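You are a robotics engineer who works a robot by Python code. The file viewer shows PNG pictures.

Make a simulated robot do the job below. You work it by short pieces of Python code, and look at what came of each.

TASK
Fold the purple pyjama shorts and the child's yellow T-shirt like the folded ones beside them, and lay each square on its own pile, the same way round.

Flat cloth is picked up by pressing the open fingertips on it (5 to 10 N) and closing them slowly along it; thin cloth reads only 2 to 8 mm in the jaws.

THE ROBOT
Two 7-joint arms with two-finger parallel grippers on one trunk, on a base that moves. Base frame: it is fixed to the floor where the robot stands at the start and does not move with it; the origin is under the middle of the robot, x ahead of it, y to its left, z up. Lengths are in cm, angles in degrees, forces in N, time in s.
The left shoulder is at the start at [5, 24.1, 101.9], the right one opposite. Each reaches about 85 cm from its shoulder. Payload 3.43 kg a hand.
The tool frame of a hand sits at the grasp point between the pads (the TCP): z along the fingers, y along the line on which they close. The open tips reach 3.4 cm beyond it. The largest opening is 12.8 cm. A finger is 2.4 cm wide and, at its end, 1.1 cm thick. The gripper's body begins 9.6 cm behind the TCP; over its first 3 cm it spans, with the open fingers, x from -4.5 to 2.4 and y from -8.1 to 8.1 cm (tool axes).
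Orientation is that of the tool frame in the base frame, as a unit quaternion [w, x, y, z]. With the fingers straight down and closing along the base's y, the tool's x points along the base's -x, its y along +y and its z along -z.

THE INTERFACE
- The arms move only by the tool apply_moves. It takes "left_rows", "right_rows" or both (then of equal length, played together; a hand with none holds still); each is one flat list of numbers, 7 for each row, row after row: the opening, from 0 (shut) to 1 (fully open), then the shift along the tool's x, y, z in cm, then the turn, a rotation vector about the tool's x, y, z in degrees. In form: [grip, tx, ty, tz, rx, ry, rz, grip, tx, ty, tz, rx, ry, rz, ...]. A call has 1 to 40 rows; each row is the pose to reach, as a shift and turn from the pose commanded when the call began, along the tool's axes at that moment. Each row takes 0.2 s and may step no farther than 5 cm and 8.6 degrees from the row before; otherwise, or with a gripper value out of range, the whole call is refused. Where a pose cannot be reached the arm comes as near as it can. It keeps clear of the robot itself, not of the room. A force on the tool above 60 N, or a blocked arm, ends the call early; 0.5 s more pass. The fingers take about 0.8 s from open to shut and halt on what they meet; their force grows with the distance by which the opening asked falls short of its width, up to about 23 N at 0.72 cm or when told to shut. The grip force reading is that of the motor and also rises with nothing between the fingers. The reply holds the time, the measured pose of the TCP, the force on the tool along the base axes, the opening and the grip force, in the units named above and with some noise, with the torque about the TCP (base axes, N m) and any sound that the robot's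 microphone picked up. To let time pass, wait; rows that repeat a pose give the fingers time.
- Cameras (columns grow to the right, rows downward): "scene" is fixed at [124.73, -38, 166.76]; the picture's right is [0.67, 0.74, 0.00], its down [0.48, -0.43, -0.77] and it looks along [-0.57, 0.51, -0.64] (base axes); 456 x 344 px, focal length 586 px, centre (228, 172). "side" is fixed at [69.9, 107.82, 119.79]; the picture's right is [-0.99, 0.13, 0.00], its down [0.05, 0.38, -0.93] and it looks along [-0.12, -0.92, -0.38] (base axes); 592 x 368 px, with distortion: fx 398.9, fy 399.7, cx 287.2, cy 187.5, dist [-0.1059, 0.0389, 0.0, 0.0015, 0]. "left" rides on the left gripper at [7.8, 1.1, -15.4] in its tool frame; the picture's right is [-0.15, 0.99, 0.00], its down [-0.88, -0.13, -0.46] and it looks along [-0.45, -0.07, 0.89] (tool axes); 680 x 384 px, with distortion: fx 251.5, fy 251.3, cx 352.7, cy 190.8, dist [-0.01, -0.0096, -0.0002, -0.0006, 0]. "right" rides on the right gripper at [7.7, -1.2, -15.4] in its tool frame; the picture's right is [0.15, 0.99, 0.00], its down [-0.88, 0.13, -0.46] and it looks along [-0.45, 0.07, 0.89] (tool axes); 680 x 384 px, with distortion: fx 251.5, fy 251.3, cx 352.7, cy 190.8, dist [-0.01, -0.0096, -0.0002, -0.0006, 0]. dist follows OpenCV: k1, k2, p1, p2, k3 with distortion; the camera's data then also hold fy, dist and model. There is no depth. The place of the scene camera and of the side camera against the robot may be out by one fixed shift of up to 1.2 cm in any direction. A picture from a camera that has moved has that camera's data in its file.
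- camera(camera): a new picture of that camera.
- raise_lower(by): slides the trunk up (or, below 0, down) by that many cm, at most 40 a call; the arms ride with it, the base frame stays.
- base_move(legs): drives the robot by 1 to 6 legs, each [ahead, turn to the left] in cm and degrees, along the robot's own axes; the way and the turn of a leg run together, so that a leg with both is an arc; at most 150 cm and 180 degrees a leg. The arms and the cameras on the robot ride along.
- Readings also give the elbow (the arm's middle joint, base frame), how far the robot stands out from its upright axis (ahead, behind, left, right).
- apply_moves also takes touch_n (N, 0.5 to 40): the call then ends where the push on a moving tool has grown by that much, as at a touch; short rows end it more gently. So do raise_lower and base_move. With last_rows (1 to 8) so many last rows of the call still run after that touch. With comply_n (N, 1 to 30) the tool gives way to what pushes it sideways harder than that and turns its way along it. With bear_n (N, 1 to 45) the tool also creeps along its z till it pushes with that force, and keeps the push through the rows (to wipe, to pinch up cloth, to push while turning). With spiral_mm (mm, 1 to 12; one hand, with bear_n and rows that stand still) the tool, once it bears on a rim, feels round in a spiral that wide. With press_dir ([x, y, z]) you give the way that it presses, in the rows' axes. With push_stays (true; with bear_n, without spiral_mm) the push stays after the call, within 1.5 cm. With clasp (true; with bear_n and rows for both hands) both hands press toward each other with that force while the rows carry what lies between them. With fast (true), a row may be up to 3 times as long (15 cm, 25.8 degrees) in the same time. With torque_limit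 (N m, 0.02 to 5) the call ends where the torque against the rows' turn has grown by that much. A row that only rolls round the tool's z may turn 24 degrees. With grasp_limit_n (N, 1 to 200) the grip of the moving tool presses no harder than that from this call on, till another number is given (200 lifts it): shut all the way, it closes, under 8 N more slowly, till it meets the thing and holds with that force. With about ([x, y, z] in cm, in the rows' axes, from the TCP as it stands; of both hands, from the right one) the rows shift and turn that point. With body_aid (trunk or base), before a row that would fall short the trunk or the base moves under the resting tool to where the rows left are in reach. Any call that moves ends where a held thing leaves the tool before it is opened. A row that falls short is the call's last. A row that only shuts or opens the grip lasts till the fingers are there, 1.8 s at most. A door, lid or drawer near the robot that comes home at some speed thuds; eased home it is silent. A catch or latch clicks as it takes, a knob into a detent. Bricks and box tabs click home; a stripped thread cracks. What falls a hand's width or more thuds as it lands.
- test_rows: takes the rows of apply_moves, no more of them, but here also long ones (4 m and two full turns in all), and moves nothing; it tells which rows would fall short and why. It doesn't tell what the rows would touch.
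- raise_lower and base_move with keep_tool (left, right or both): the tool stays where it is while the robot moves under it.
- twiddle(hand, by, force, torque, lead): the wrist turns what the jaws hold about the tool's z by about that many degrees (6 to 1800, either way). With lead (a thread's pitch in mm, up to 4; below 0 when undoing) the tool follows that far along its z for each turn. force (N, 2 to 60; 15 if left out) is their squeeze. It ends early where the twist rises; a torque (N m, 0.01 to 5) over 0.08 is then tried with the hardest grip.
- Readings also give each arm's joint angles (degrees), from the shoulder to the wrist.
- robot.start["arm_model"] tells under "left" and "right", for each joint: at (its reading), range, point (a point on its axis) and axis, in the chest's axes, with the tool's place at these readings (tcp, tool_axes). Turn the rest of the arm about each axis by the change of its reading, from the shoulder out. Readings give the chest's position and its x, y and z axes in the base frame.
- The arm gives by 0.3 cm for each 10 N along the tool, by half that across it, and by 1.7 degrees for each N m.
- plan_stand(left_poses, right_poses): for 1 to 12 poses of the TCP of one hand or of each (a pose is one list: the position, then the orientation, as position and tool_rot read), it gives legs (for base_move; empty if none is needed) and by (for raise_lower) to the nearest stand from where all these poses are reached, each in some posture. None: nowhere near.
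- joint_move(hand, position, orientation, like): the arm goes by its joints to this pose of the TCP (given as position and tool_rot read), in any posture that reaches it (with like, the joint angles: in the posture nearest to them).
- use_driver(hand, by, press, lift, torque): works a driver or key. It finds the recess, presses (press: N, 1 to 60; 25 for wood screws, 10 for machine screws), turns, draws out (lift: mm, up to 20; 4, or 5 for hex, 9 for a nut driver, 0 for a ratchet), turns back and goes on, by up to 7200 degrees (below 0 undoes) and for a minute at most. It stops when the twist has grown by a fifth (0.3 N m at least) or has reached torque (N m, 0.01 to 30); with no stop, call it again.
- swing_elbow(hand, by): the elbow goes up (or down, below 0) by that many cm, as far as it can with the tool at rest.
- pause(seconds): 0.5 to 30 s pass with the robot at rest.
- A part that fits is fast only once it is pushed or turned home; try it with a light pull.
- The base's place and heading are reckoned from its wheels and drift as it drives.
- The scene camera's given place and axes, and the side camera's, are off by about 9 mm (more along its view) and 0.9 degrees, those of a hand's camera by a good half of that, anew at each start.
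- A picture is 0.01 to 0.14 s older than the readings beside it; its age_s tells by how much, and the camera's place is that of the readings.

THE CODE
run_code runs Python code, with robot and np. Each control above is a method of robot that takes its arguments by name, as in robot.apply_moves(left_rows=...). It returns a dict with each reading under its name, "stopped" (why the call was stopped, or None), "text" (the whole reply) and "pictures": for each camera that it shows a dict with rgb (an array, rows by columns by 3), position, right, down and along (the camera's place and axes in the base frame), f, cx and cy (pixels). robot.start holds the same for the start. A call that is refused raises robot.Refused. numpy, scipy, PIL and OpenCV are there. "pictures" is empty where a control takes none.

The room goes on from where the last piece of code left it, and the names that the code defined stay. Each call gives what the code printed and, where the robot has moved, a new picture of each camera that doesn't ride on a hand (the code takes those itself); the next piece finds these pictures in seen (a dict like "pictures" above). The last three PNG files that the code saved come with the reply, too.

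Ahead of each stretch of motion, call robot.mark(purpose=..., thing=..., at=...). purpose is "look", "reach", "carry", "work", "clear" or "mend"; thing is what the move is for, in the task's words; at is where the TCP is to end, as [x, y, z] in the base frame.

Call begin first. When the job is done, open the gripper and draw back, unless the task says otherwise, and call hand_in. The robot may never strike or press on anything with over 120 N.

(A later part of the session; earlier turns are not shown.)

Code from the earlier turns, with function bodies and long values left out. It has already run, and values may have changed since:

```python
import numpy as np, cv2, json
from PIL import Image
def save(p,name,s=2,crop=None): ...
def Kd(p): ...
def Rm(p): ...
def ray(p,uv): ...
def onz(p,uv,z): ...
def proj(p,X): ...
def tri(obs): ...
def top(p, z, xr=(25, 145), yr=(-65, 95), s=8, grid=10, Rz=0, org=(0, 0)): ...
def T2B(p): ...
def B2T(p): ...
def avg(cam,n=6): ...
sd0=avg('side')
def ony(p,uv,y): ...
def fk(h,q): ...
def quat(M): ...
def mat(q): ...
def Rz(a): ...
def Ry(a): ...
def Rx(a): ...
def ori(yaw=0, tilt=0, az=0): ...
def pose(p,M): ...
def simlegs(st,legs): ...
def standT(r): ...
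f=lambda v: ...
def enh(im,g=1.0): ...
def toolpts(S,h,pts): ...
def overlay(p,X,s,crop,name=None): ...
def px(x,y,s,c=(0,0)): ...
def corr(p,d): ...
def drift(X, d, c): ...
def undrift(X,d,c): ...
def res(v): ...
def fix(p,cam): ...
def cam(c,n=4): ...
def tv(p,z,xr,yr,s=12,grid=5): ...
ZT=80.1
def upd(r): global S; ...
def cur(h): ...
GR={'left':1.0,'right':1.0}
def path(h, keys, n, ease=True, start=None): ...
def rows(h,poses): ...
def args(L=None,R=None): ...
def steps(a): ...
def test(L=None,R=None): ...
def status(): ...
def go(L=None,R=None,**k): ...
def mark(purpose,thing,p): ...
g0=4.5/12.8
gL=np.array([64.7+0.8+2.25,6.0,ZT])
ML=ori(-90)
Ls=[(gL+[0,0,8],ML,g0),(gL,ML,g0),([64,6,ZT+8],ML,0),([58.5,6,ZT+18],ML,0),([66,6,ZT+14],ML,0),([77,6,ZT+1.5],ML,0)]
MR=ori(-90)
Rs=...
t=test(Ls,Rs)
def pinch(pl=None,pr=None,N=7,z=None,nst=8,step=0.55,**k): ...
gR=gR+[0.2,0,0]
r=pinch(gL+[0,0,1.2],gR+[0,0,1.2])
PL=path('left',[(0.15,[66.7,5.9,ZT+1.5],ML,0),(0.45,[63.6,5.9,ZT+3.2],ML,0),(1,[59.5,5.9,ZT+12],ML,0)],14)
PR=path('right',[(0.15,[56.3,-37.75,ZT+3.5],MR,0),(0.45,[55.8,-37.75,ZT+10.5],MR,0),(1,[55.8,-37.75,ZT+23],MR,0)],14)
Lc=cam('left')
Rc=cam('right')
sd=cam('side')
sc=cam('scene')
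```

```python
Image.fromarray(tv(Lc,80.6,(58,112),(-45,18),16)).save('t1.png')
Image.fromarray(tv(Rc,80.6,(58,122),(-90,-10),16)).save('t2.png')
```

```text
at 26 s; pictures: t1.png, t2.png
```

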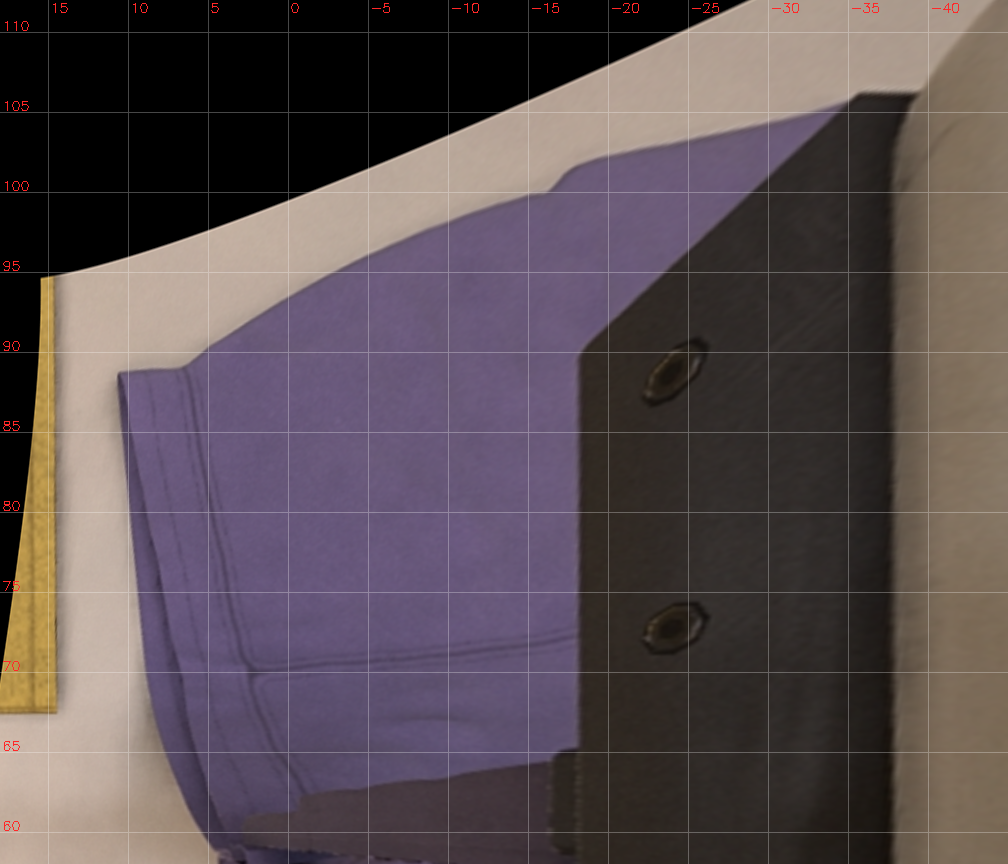

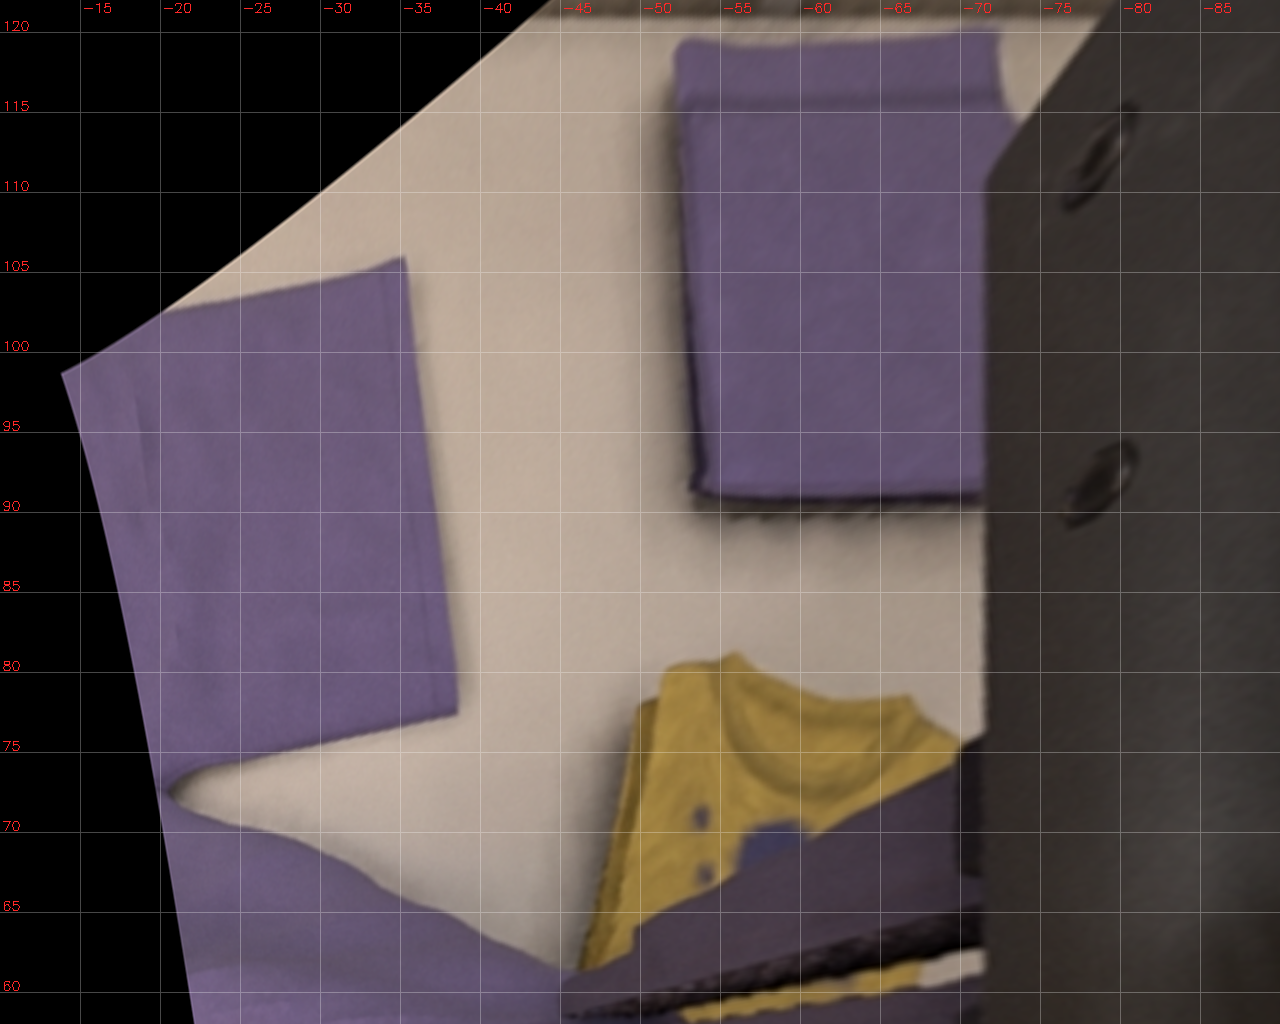

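```python
a=6.3;u=np.array([np.cos(np.radians(a)),np.sin(np.radians(a)),0]);vv=np.array([-u[1],u[0],0]);zz=np.array([0,0,1.])
cL=np.array([69.0,8.4,ZT])-2.1*vv;cR=np.array([69.0,8.4,ZT])-45.7*vv
ML=ori(-90+a);MR=ori(-90+a)
mark('work','purple pyjama shorts',cR+25.9*u+2*zz)
PL=path('left',[(1,cL-5*u+13*zz+[0,0.3,0],ML,0)],6)
PR=path('right',[(1,cR-5*u+24.5*zz+[0,0.3,0],MR,0)],6)
go(PL,PR)
upd(robot.base_move(legs=[[10,0]]));status()
Lc=cam('left');Rc=cam('right');sd=cam('side');sc=cam('scene')
Image.fromarray(tv(Lc,80.6,(58,112),(-45,18),16)).save('t1.png')
Image.fromarray(tv(Rc,80.6,(58,122),(-90,-10),16)).save('t2.png')
```

```text
["left joints allow a turn about the tool's z of: [120.0, -250.0]", "right joints allow a turn about the tool's z of: [230.0, -150.0]"]
left tip [64.26  6.06 92.99] z [-0.01  0.   -1.  ] y [ 0.99  0.11 -0.  ] open 0.65 gf 8.4 F [-0.1, -0.8, 0.1] q [-27.6, 105.2, 34.7, 113.3, 104.7, -90.6, -53.6] elb [ 37.5   19.29 119.3 ]
right tip [ 69.03 -37.32 104.48] z [ 0. -0. -1.] y [0.99 0.11 0.  ] open 0.62 gf 5.4 F [-0.6, 2.2, -2.7] q [140.9, 11.8, -119.2, 90.3, -39.7, 80.1, -34.6] elb [ 53.65 -62.86 135.1 ]
stand [ 28.33 -34.91   1.1 ] chest z 111.86 clock 28.2 stopped None
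left tip [74.38  6.24 93.  ] z [-0.01  0.   -1.  ] y [ 0.99  0.11 -0.01] open 0.65 gf 9.1 F [-0.3, -0.9, 1.2] q [-27.6, 105.2, 34.7, 113.4, 104.7, -90.7, -53.5] elb [ 47.56  19.51 119.3 ]
right tip [ 79.14 -37.18 104.49] z [ 0. -0. -1.] y [0.99 0.11 0.  ] open 0.62 gf 4.8 F [-0.3, 2.4, -2.6] q [141.0, 11.9, -119.2, 90.4, -39.8, 80.1, -34.6] elb [ 63.68 -62.74 135.1 ]
stand [ 38.18 -34.46   1.3 ] chest z 111.86 clock 29.6 stopped None
at 32 s; pictures: scene, side, t1.png, t2.png
```

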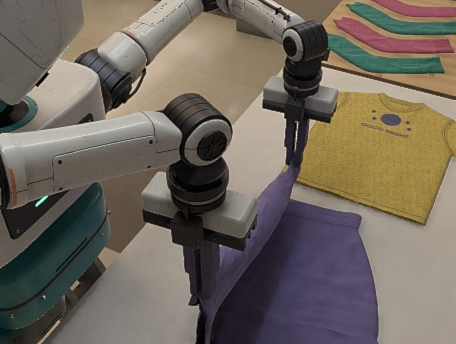

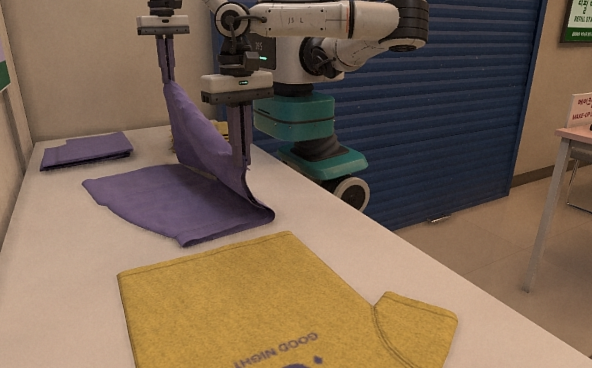

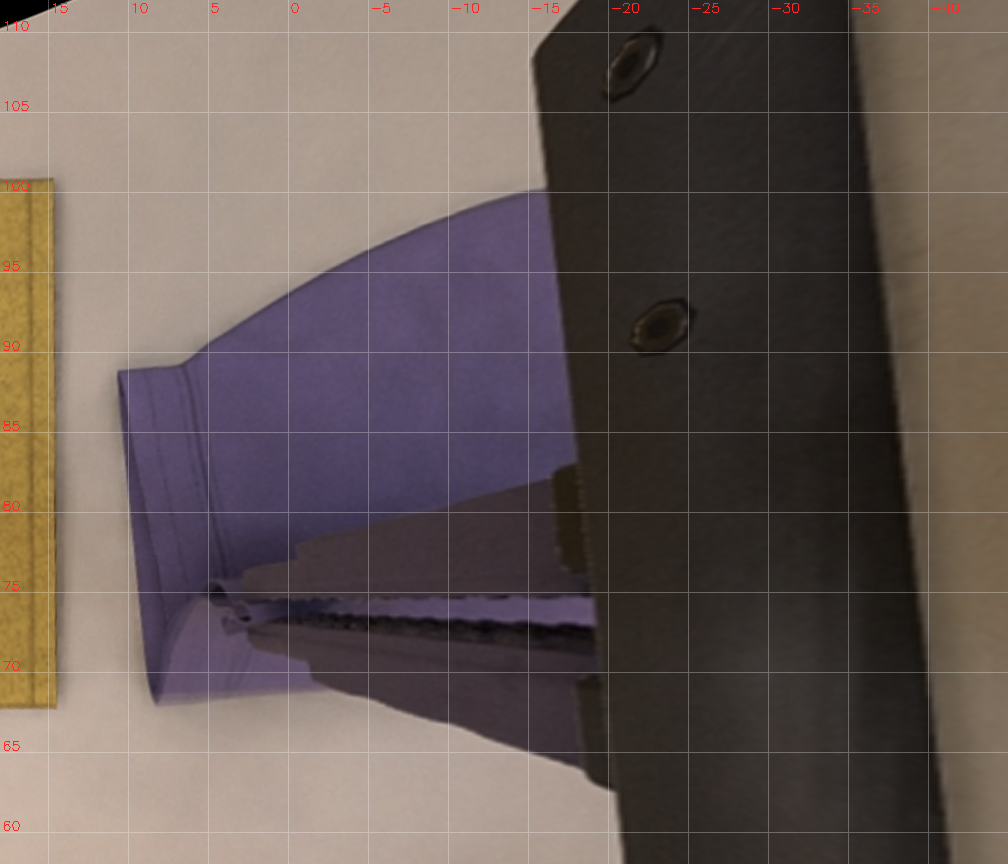

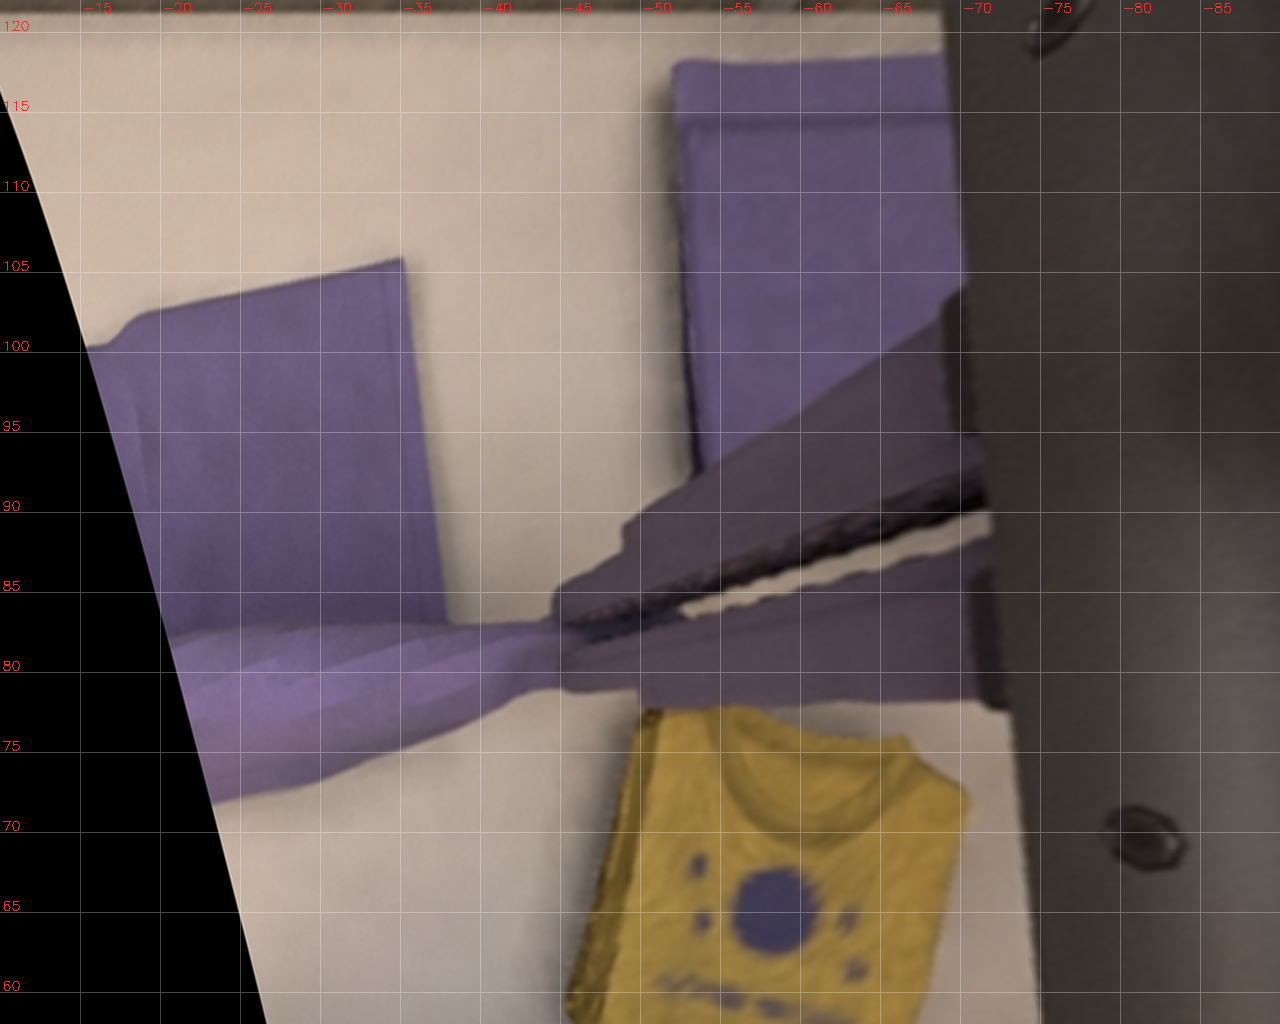

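```python
eL=cL+14.3*u+2.3*zz+[0.1,0,0];eR=cR+26.0*u+2.1*zz
ML2=ori(-90+a,22,180+a);MR2=ori(-90+a,14,80)
print(eL,eR)
PL=path('left',[(0.5,cL+10.2*u+8.3*zz,ori(-90+a,11,180+a),0),(1,eL,ML2,0)],14)
PR=path('right',[(0.5,cR+17.5*u+15*zz,ori(-90+a,7,80),0),(1,eR,MR2,0)],14)
if 'every row' in test(PL,PR):
    go(PL,PR)
    Lc=cam('left');Rc=cam('right');sd=cam('side');sc=cam('scene')
    save(Lc,'l.png');save(Rc,'r.png')
    Image.fromarray(np.hstack([tv(sc,81,(60,115),(-48,18),10),tv(sd,81,(60,115),(-48,18),10)])).save('t1.png')
```

```text
[83.54  7.88 82.4 ] [ 99.86 -34.17  82.2 ]
left_rows max step 1.31 1.9
right_rows max step 2.61 1.2
every row is in reach
["left joints allow a turn about the tool's z of: [80.0, -250.0]", "right joints allow a turn about the tool's z of: [240.0, -110.0]"]
left tip [83.56  7.85 82.47] z [-0.36 -0.04 -0.93] y [ 0.92  0.1  -0.37] open 0.62 gf 8.6 F [-0.5, -1.8, -0.6] q [-65.8, 144.5, 24.6, 61.3, 139.6, -82.7, -84.4] elb [ 66.34   7.58 120.6 ]
right tip [ 99.79 -34.15  82.3 ] z [ 0.04  0.24 -0.97] y [0.99 0.11 0.06] open 0.62 gf 5.4 F [0.2, 1.0, -0.2] q [98.5, 1.1, -122.8, 43.4, -49.0, 65.2, -63.2] elb [ 74.35 -56.68 115.2 ]
stand [ 38.22 -34.45   1.3 ] chest z 111.71 clock 34.9 stopped None
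at 35 s; pictures: scene, side, l.png, r.png, t1.png
```

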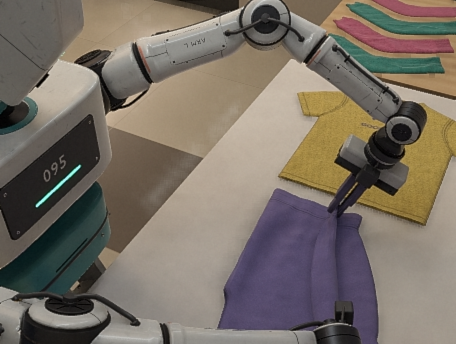

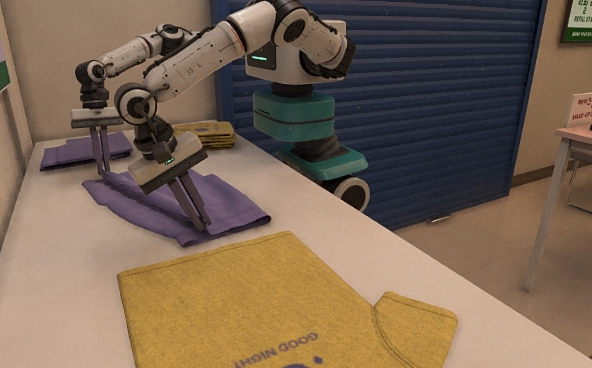

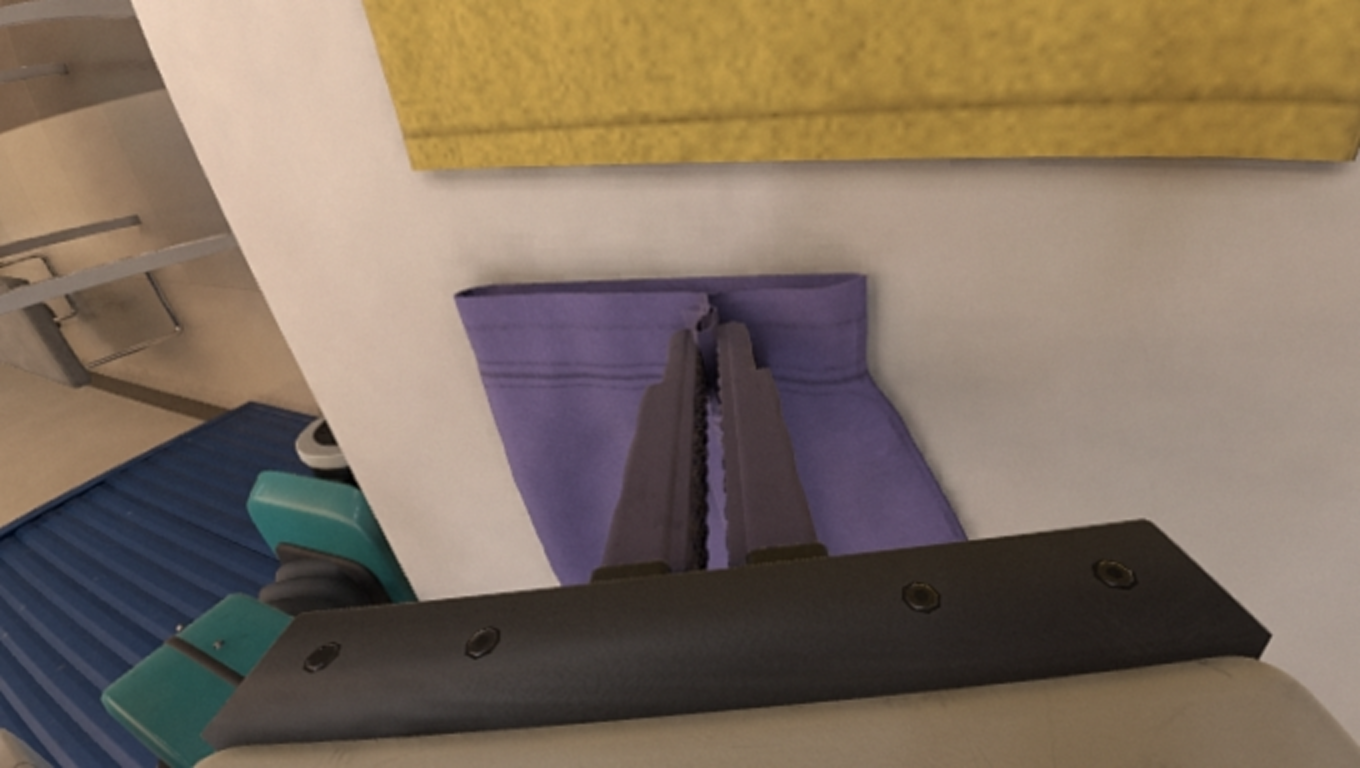

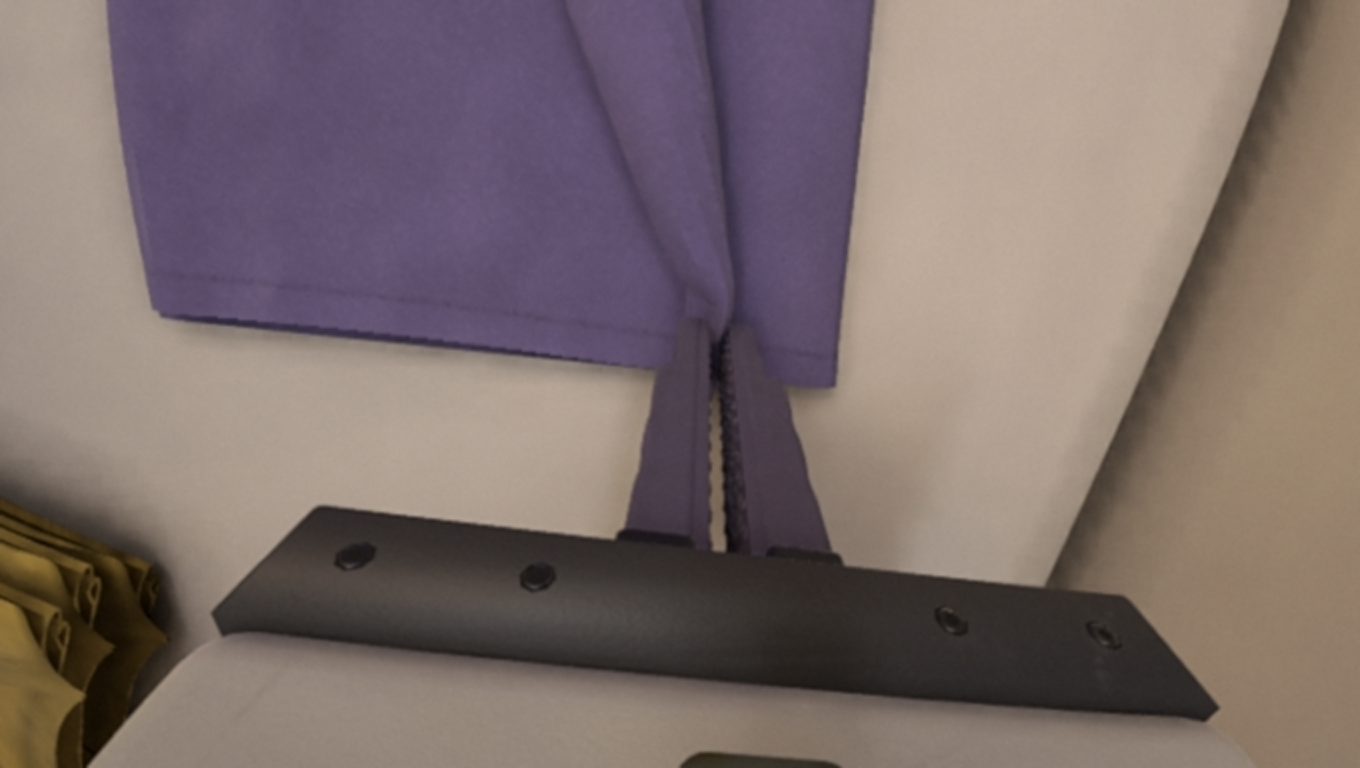

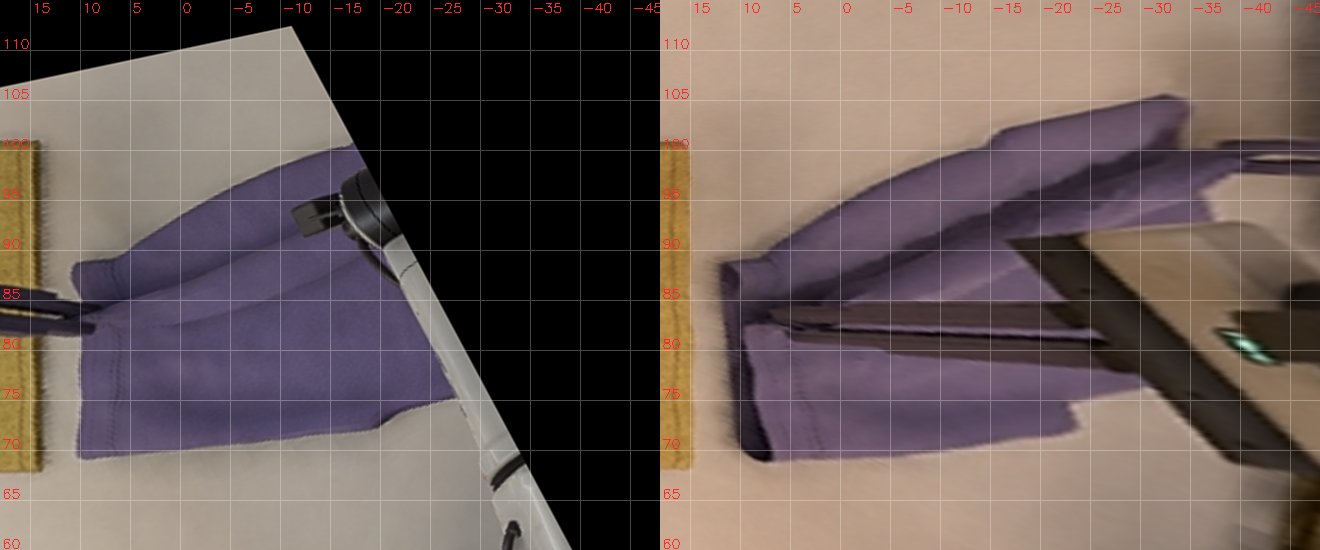

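```python
mark('clear','purple pyjama shorts',eR+1.0*u+0.3*zz)
g1=7/12.8
PL=path('left',[(1,eL+1.0*u+0.9*zz,None,g1)],5)
PR=path('right',[(1,eR+1.0*u+0.3*zz,None,g1)],5)
go(PL,PR)
def look(z=81,xr=(60,115),yr=(-48,18),s=10):
    global Lc,Rc,sd,sc
    Lc=cam('left');Rc=cam('right');sd=cam('side');sc=cam('scene')
    Image.fromarray(np.vstack([cv2.resize(Lc['rgb'],None,fx=1.7,fy=1.7,interpolation=cv2.INTER_CUBIC),cv2.resize(Rc['rgb'],None,fx=1.7,fy=1.7,interpolation=cv2.INTER_CUBIC)])).save('h.png')
    a=cv2.resize(sc['rgb'],None,fx=2,fy=2,interpolation=cv2.INTER_CUBIC);b=cv2.resize(sd['rgb'][:344,:380],None,fx=2,fy=2,interpolation=cv2.INTER_CUBIC)
    Image.fromarray(np.hstack([a,b])).save('f.png')
    Image.fromarray(np.vstack([np.hstack([tv(sc,z,xr,yr,s),tv(sd,z,xr,yr,s)]),np.hstack([tv(Lc,z,xr,yr,s),tv(Rc,z,xr,yr,s)])])).save('t1.png')
look()
```

```text
["left joints allow a turn about the tool's z of: [80.0, -250.0]", "right joints allow a turn about the tool's z of: [240.0, -110.0]"]
left tip [84.42  8.02 83.27] z [-0.37 -0.04 -0.93] y [ 0.92  0.1  -0.37] open 7.04 gf 0.1 F [0.4, 0.6, -0.6] q [-66.7, 146.8, 22.9, 57.1, 142.7, -84.5, -86.8] elb [ 67.17   6.65 120.7 ]
right tip [100.93 -34.11  82.45] z [ 0.04  0.24 -0.97] y [0.99 0.1  0.07] open 7.04 gf 0.1 F [-0.9, -1.0, -2.4] q [96.4, -1.3, -122.2, 36.5, -48.5, 67.7, -66.1] elb [ 74.38 -55.42 114.3 ]
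stand [ 38.23 -34.45   1.3 ] chest z 111.92 clock 36.4 stopped None
at 36 s; pictures: scene, side, h.png, f.png, t1.png
```

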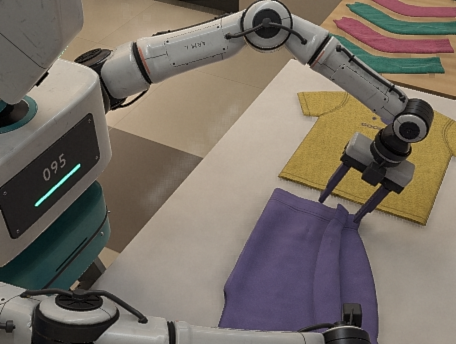

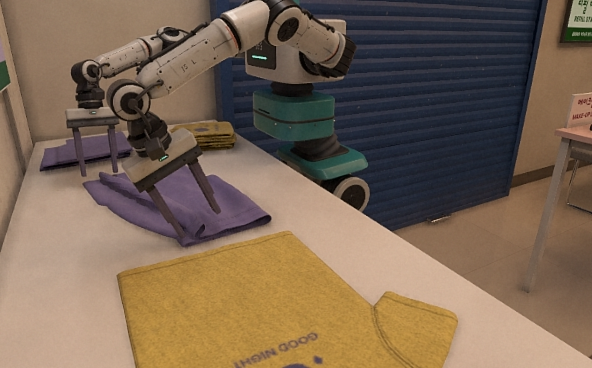

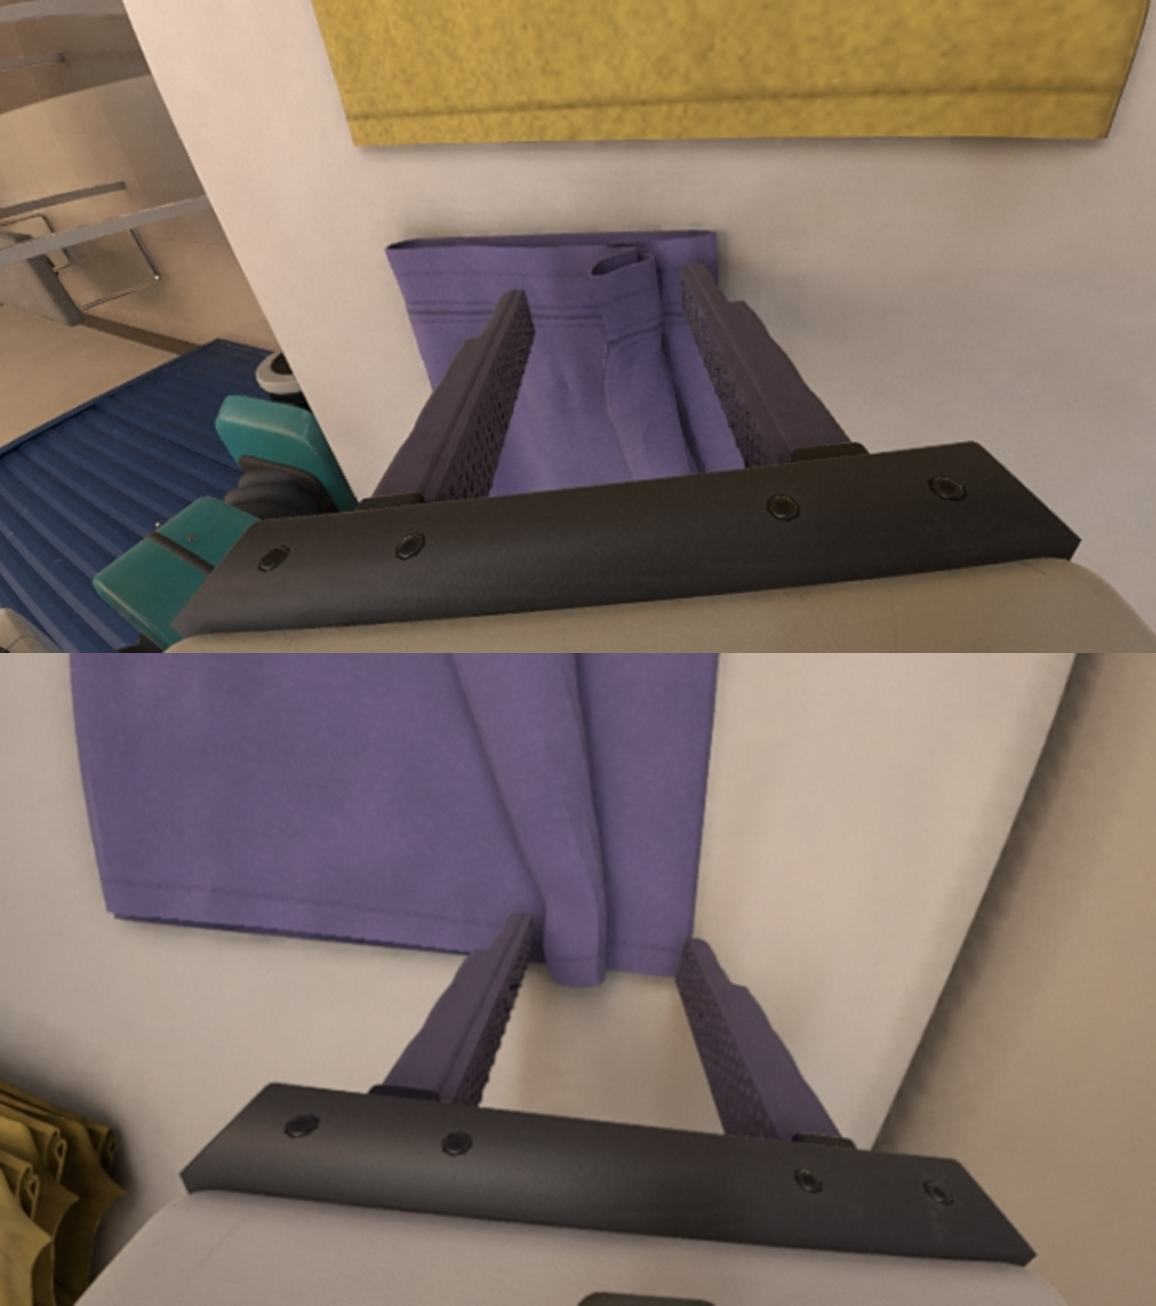

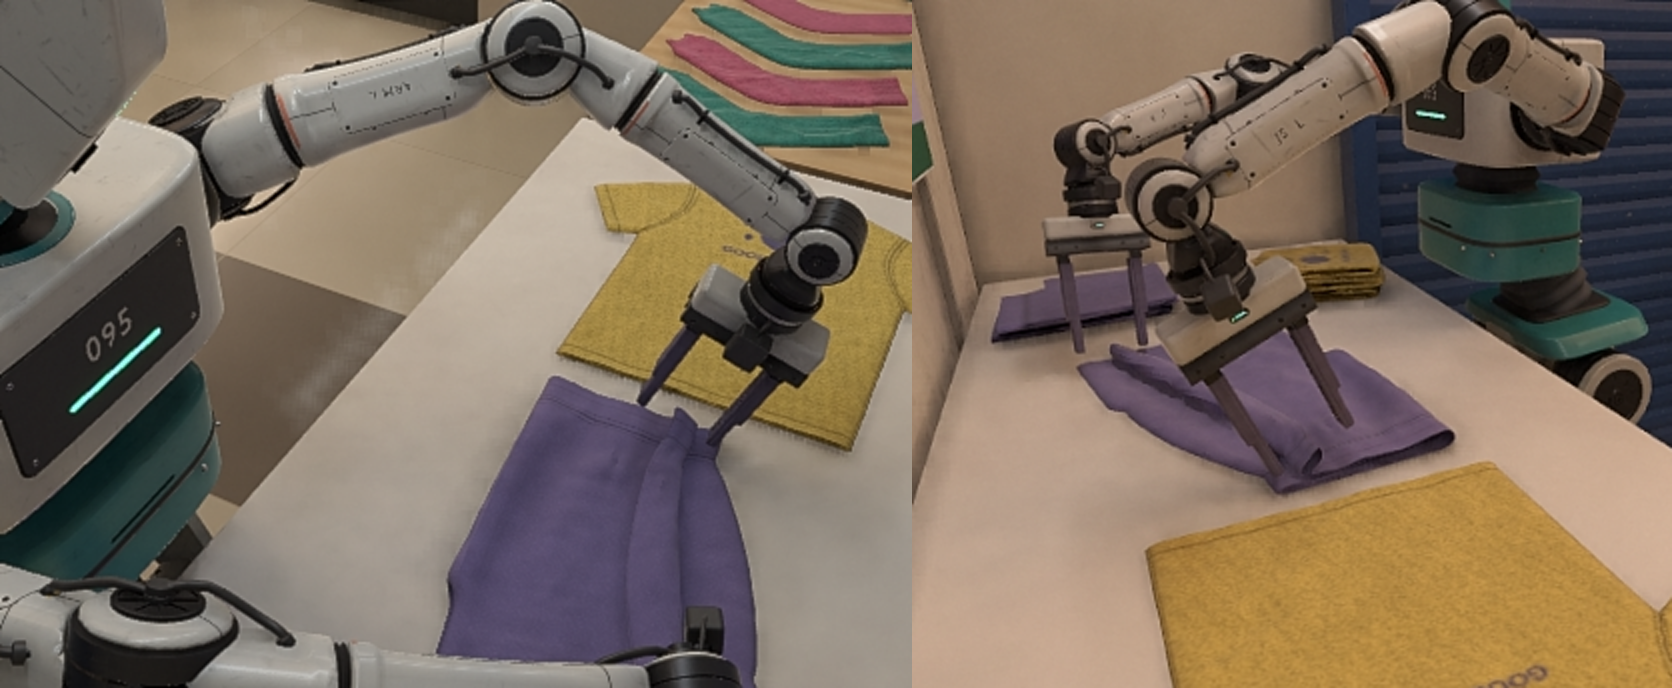

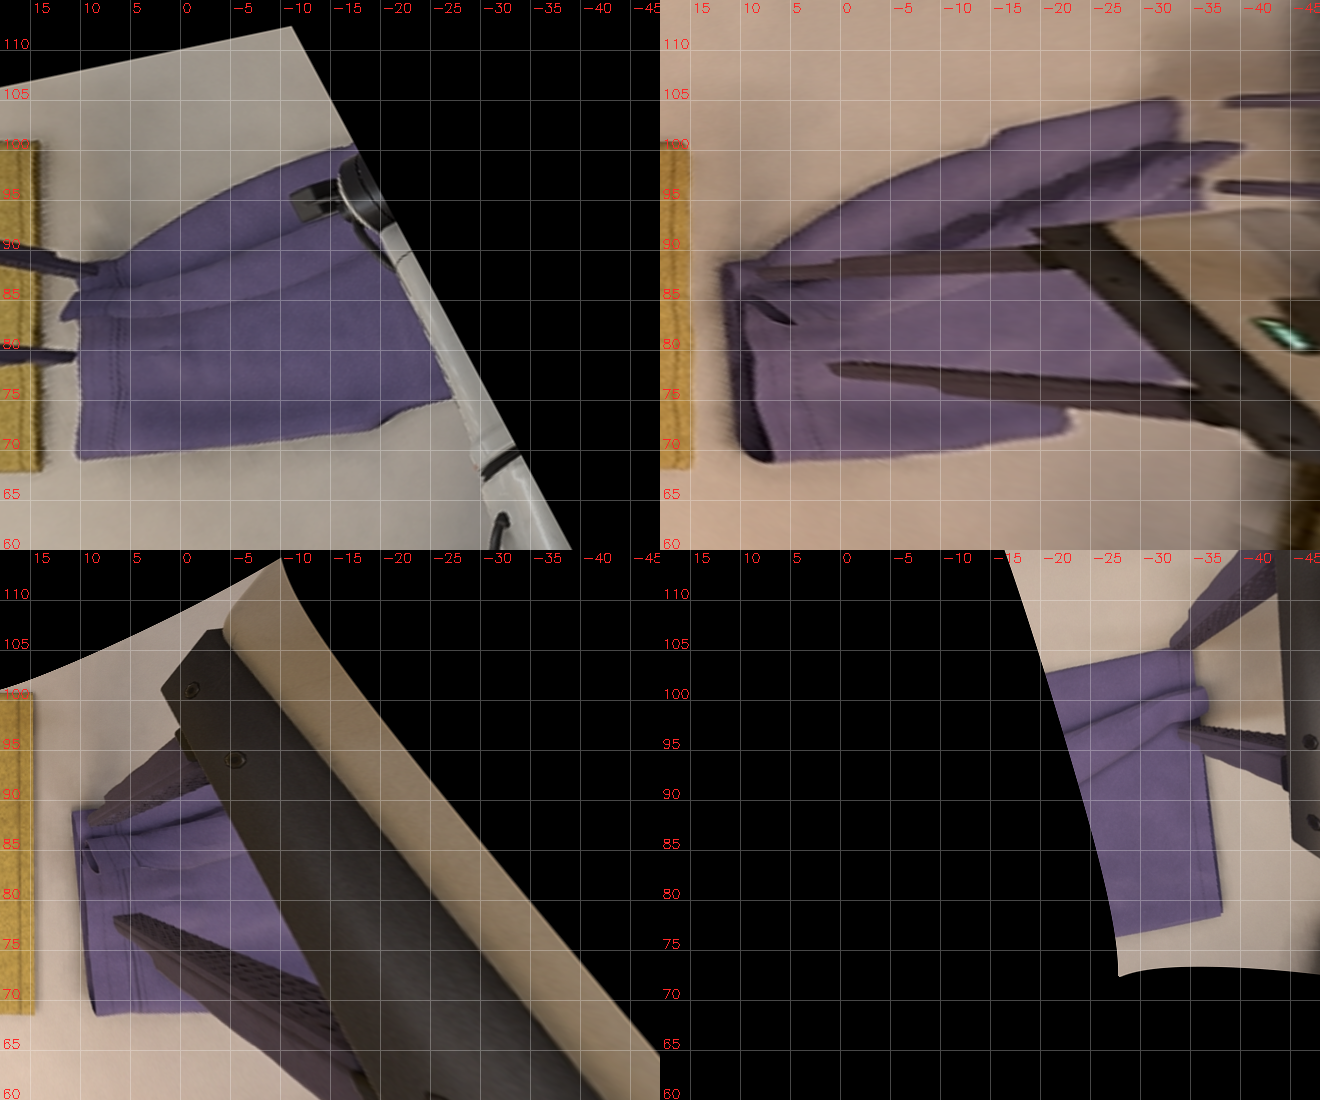

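```python
O=np.array([69.0,8.4,ZT])
def G(uu,v_,h): return O+uu*u+v_*vv+h*zz
def byfinger(p,M,g,side=-1):  # p: pad-face tip point of the finger on that side of tool y
    return np.array(p)-side*(g*12.8/2)*M[:,1]
MLs=ori(-90+a,5,a);MRs=ori(-90+a,22,28);g2=5/12.8
PL=path('left',[(0.3,byfinger(G(11.8,-2.6,1.6),MLs,g1),MLs,g1),(0.85,byfinger(G(20.5,-4.5,1.5),MLs,g1),MLs,g1),(1,byfinger(G(22.5,-5,2.5),MLs,g1),MLs,g1)],18)
PR=path('right',[(0.3,byfinger(G(23.2,-45.3,1.7),ori(-90+a,14,45),g1),ori(-90+a,14,45),g1),(0.85,byfinger(G(31,-43.5,1.7),MRs,g2),MRs,g2),(1,byfinger(G(32.5,-43,2.7),MRs,g2),ori(-90+a,26,28),g2)],18)
mark('work','purple pyjama shorts',PR[-1][0])
if 'every row' in test(PL,PR):
    go(PL,PR);look()
```

```text
left_rows max step 1.41 5.6
right_rows max step 1.03 1.8
every row is in reach
["left joints allow a turn about the tool's z of: [100.0, -250.0]", "right joints allow a turn about the tool's z of: [230.0, -120.0]"]
left tip [95.52  6.21 82.88] z [ 0.08  0.01 -1.  ] y [0.99 0.1  0.09] open 7.04 gf 0.1 F [-0.6, -1.8, -0.9] q [-64.7, 141.9, 34.0, 66.2, 125.8, -60.7, -74.9] elb [ 65.51   8.52 121.1 ]
right tip [108.36 -30.6   83.64] z [ 0.39  0.21 -0.9 ] y [0.91 0.06 0.41] open 5.05 gf 0.0 F [-1.2, 0.0, -1.6] q [97.5, -5.6, -125.6, 39.0, -62.1, 48.7, -54.7] elb [ 74.01 -53.16 114.7 ]
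stand [ 38.23 -34.45   1.3 ] chest z 111.86 clock 40.4 stopped None
at 40 s; pictures: scene, side, h.png, f.png, t1.png
```

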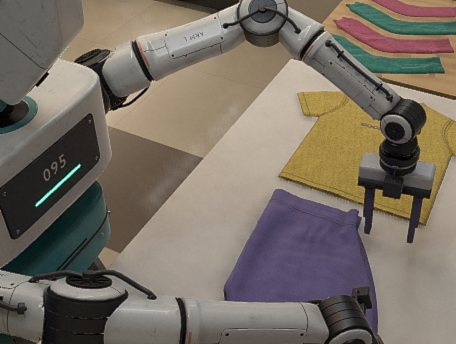

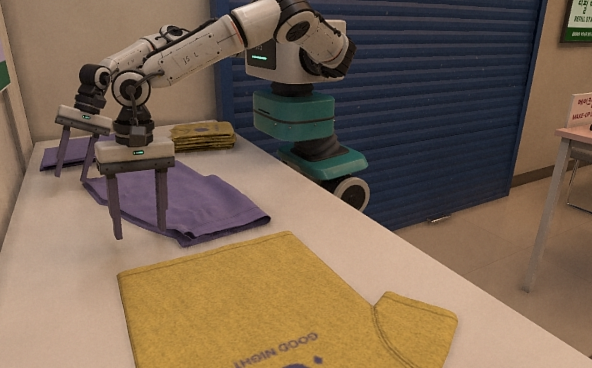

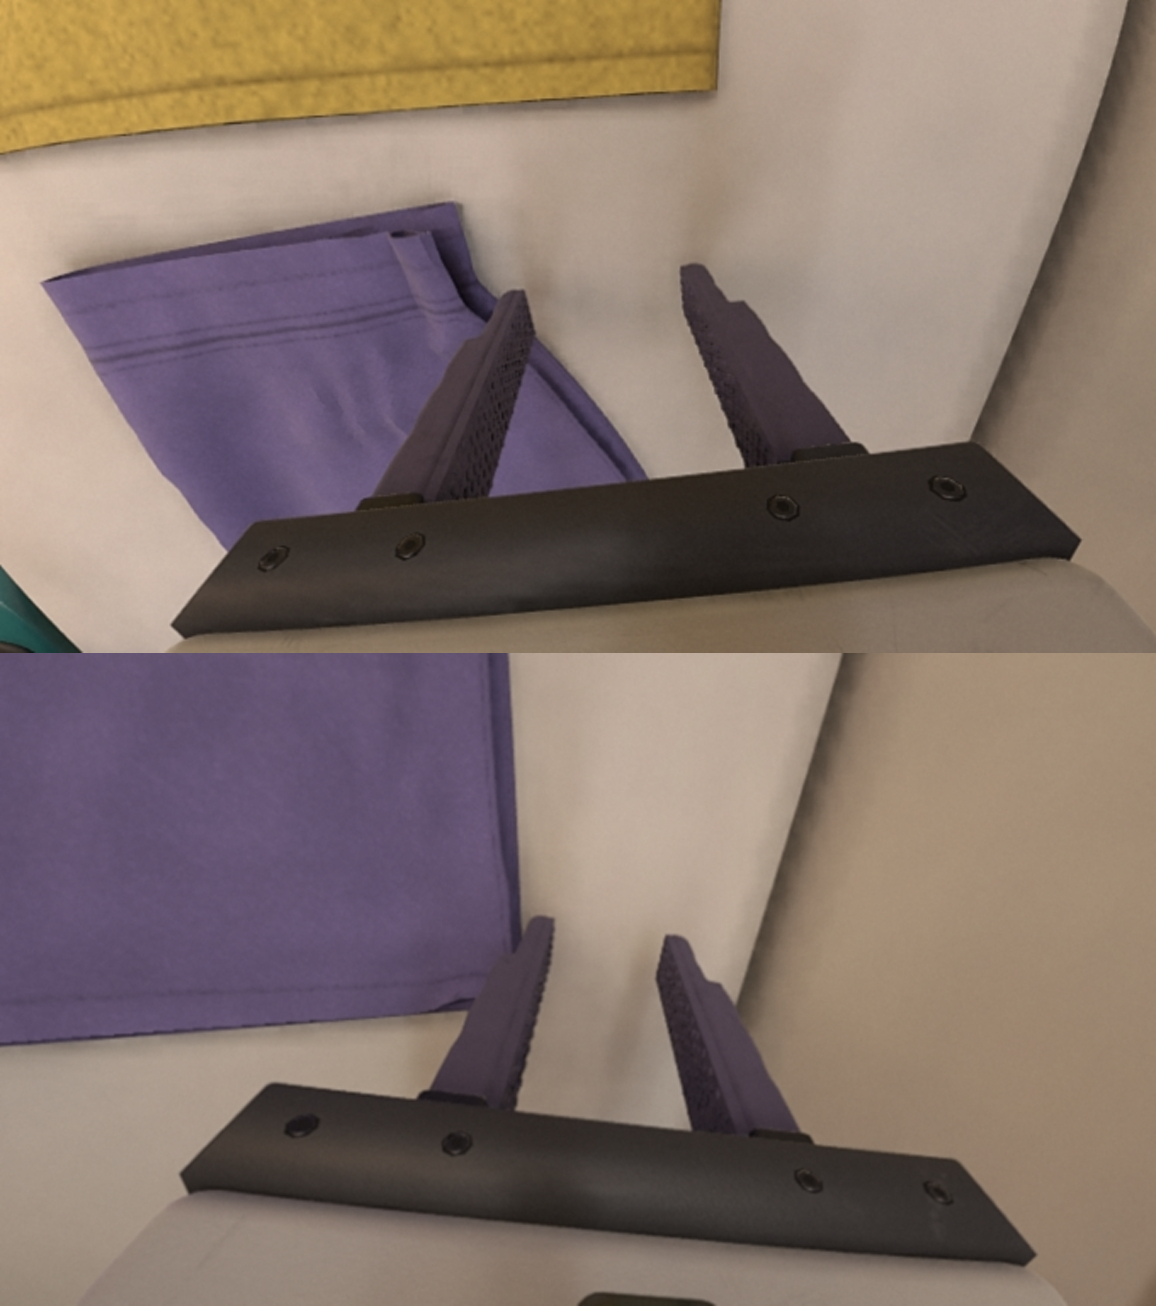

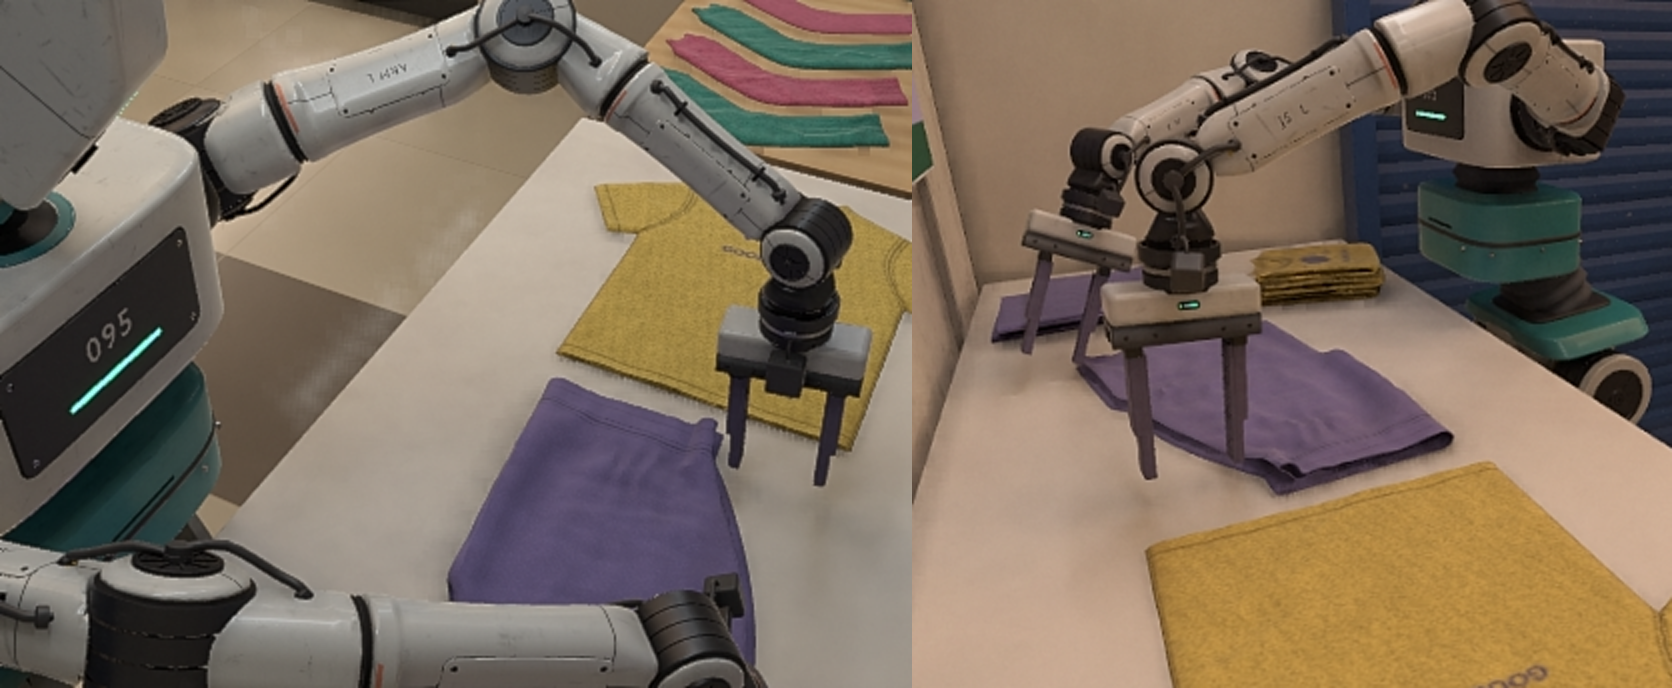

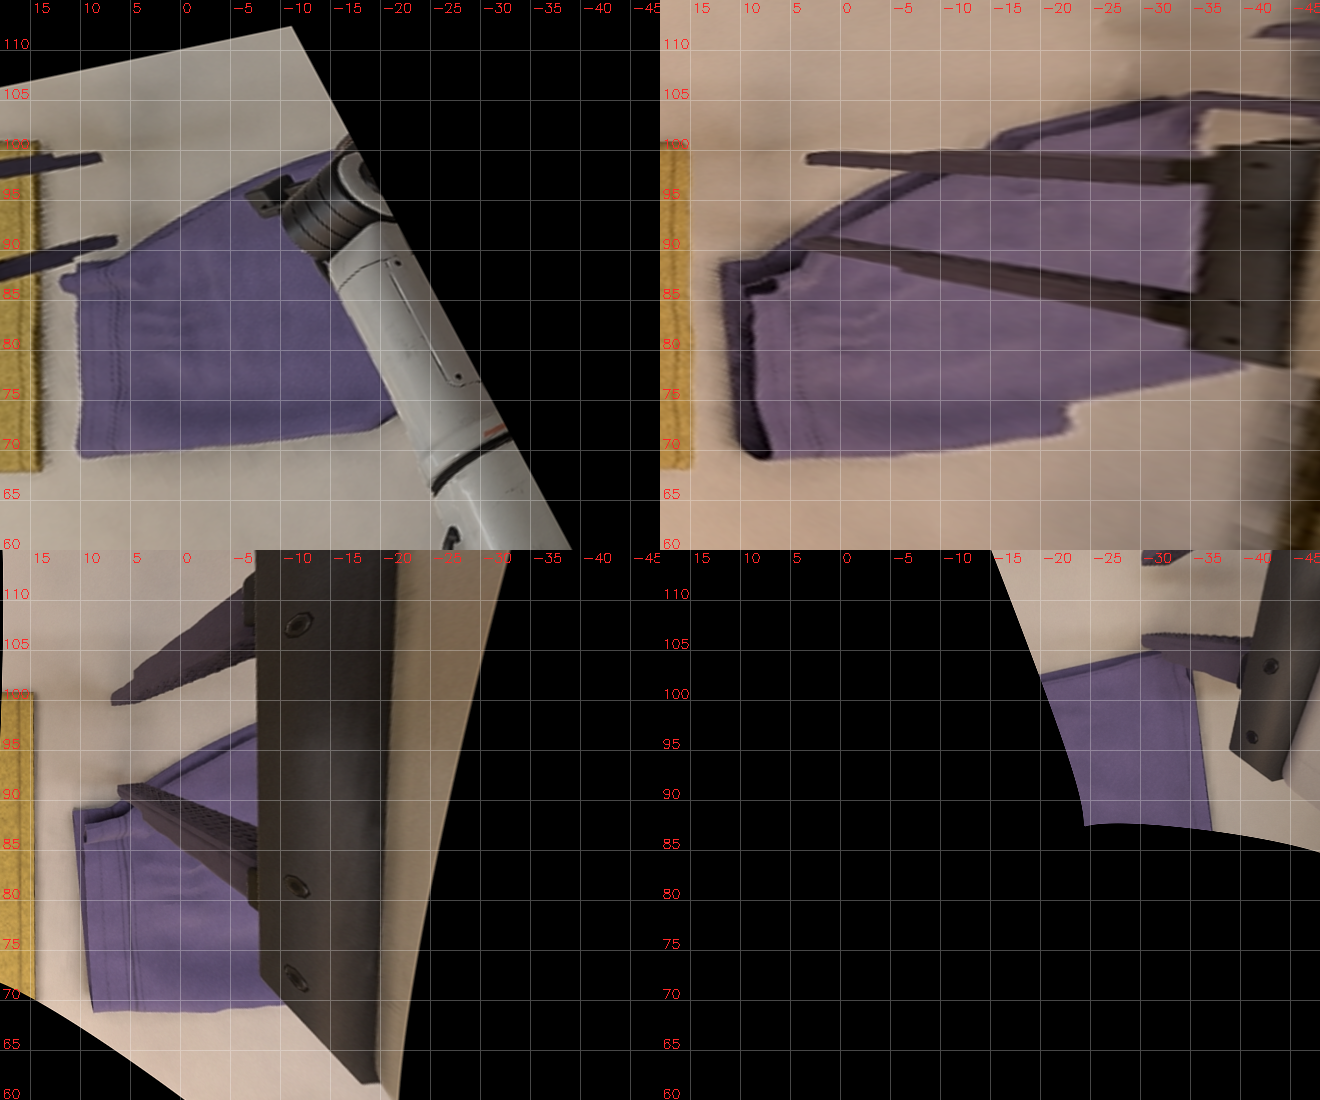

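```python
save(sd,'s.png',8,(235,70,385,230))
save(sd0,'s2.png',8,(400,120,550,280))
```

```text
at 40 s; pictures: s.png, s2.png
```

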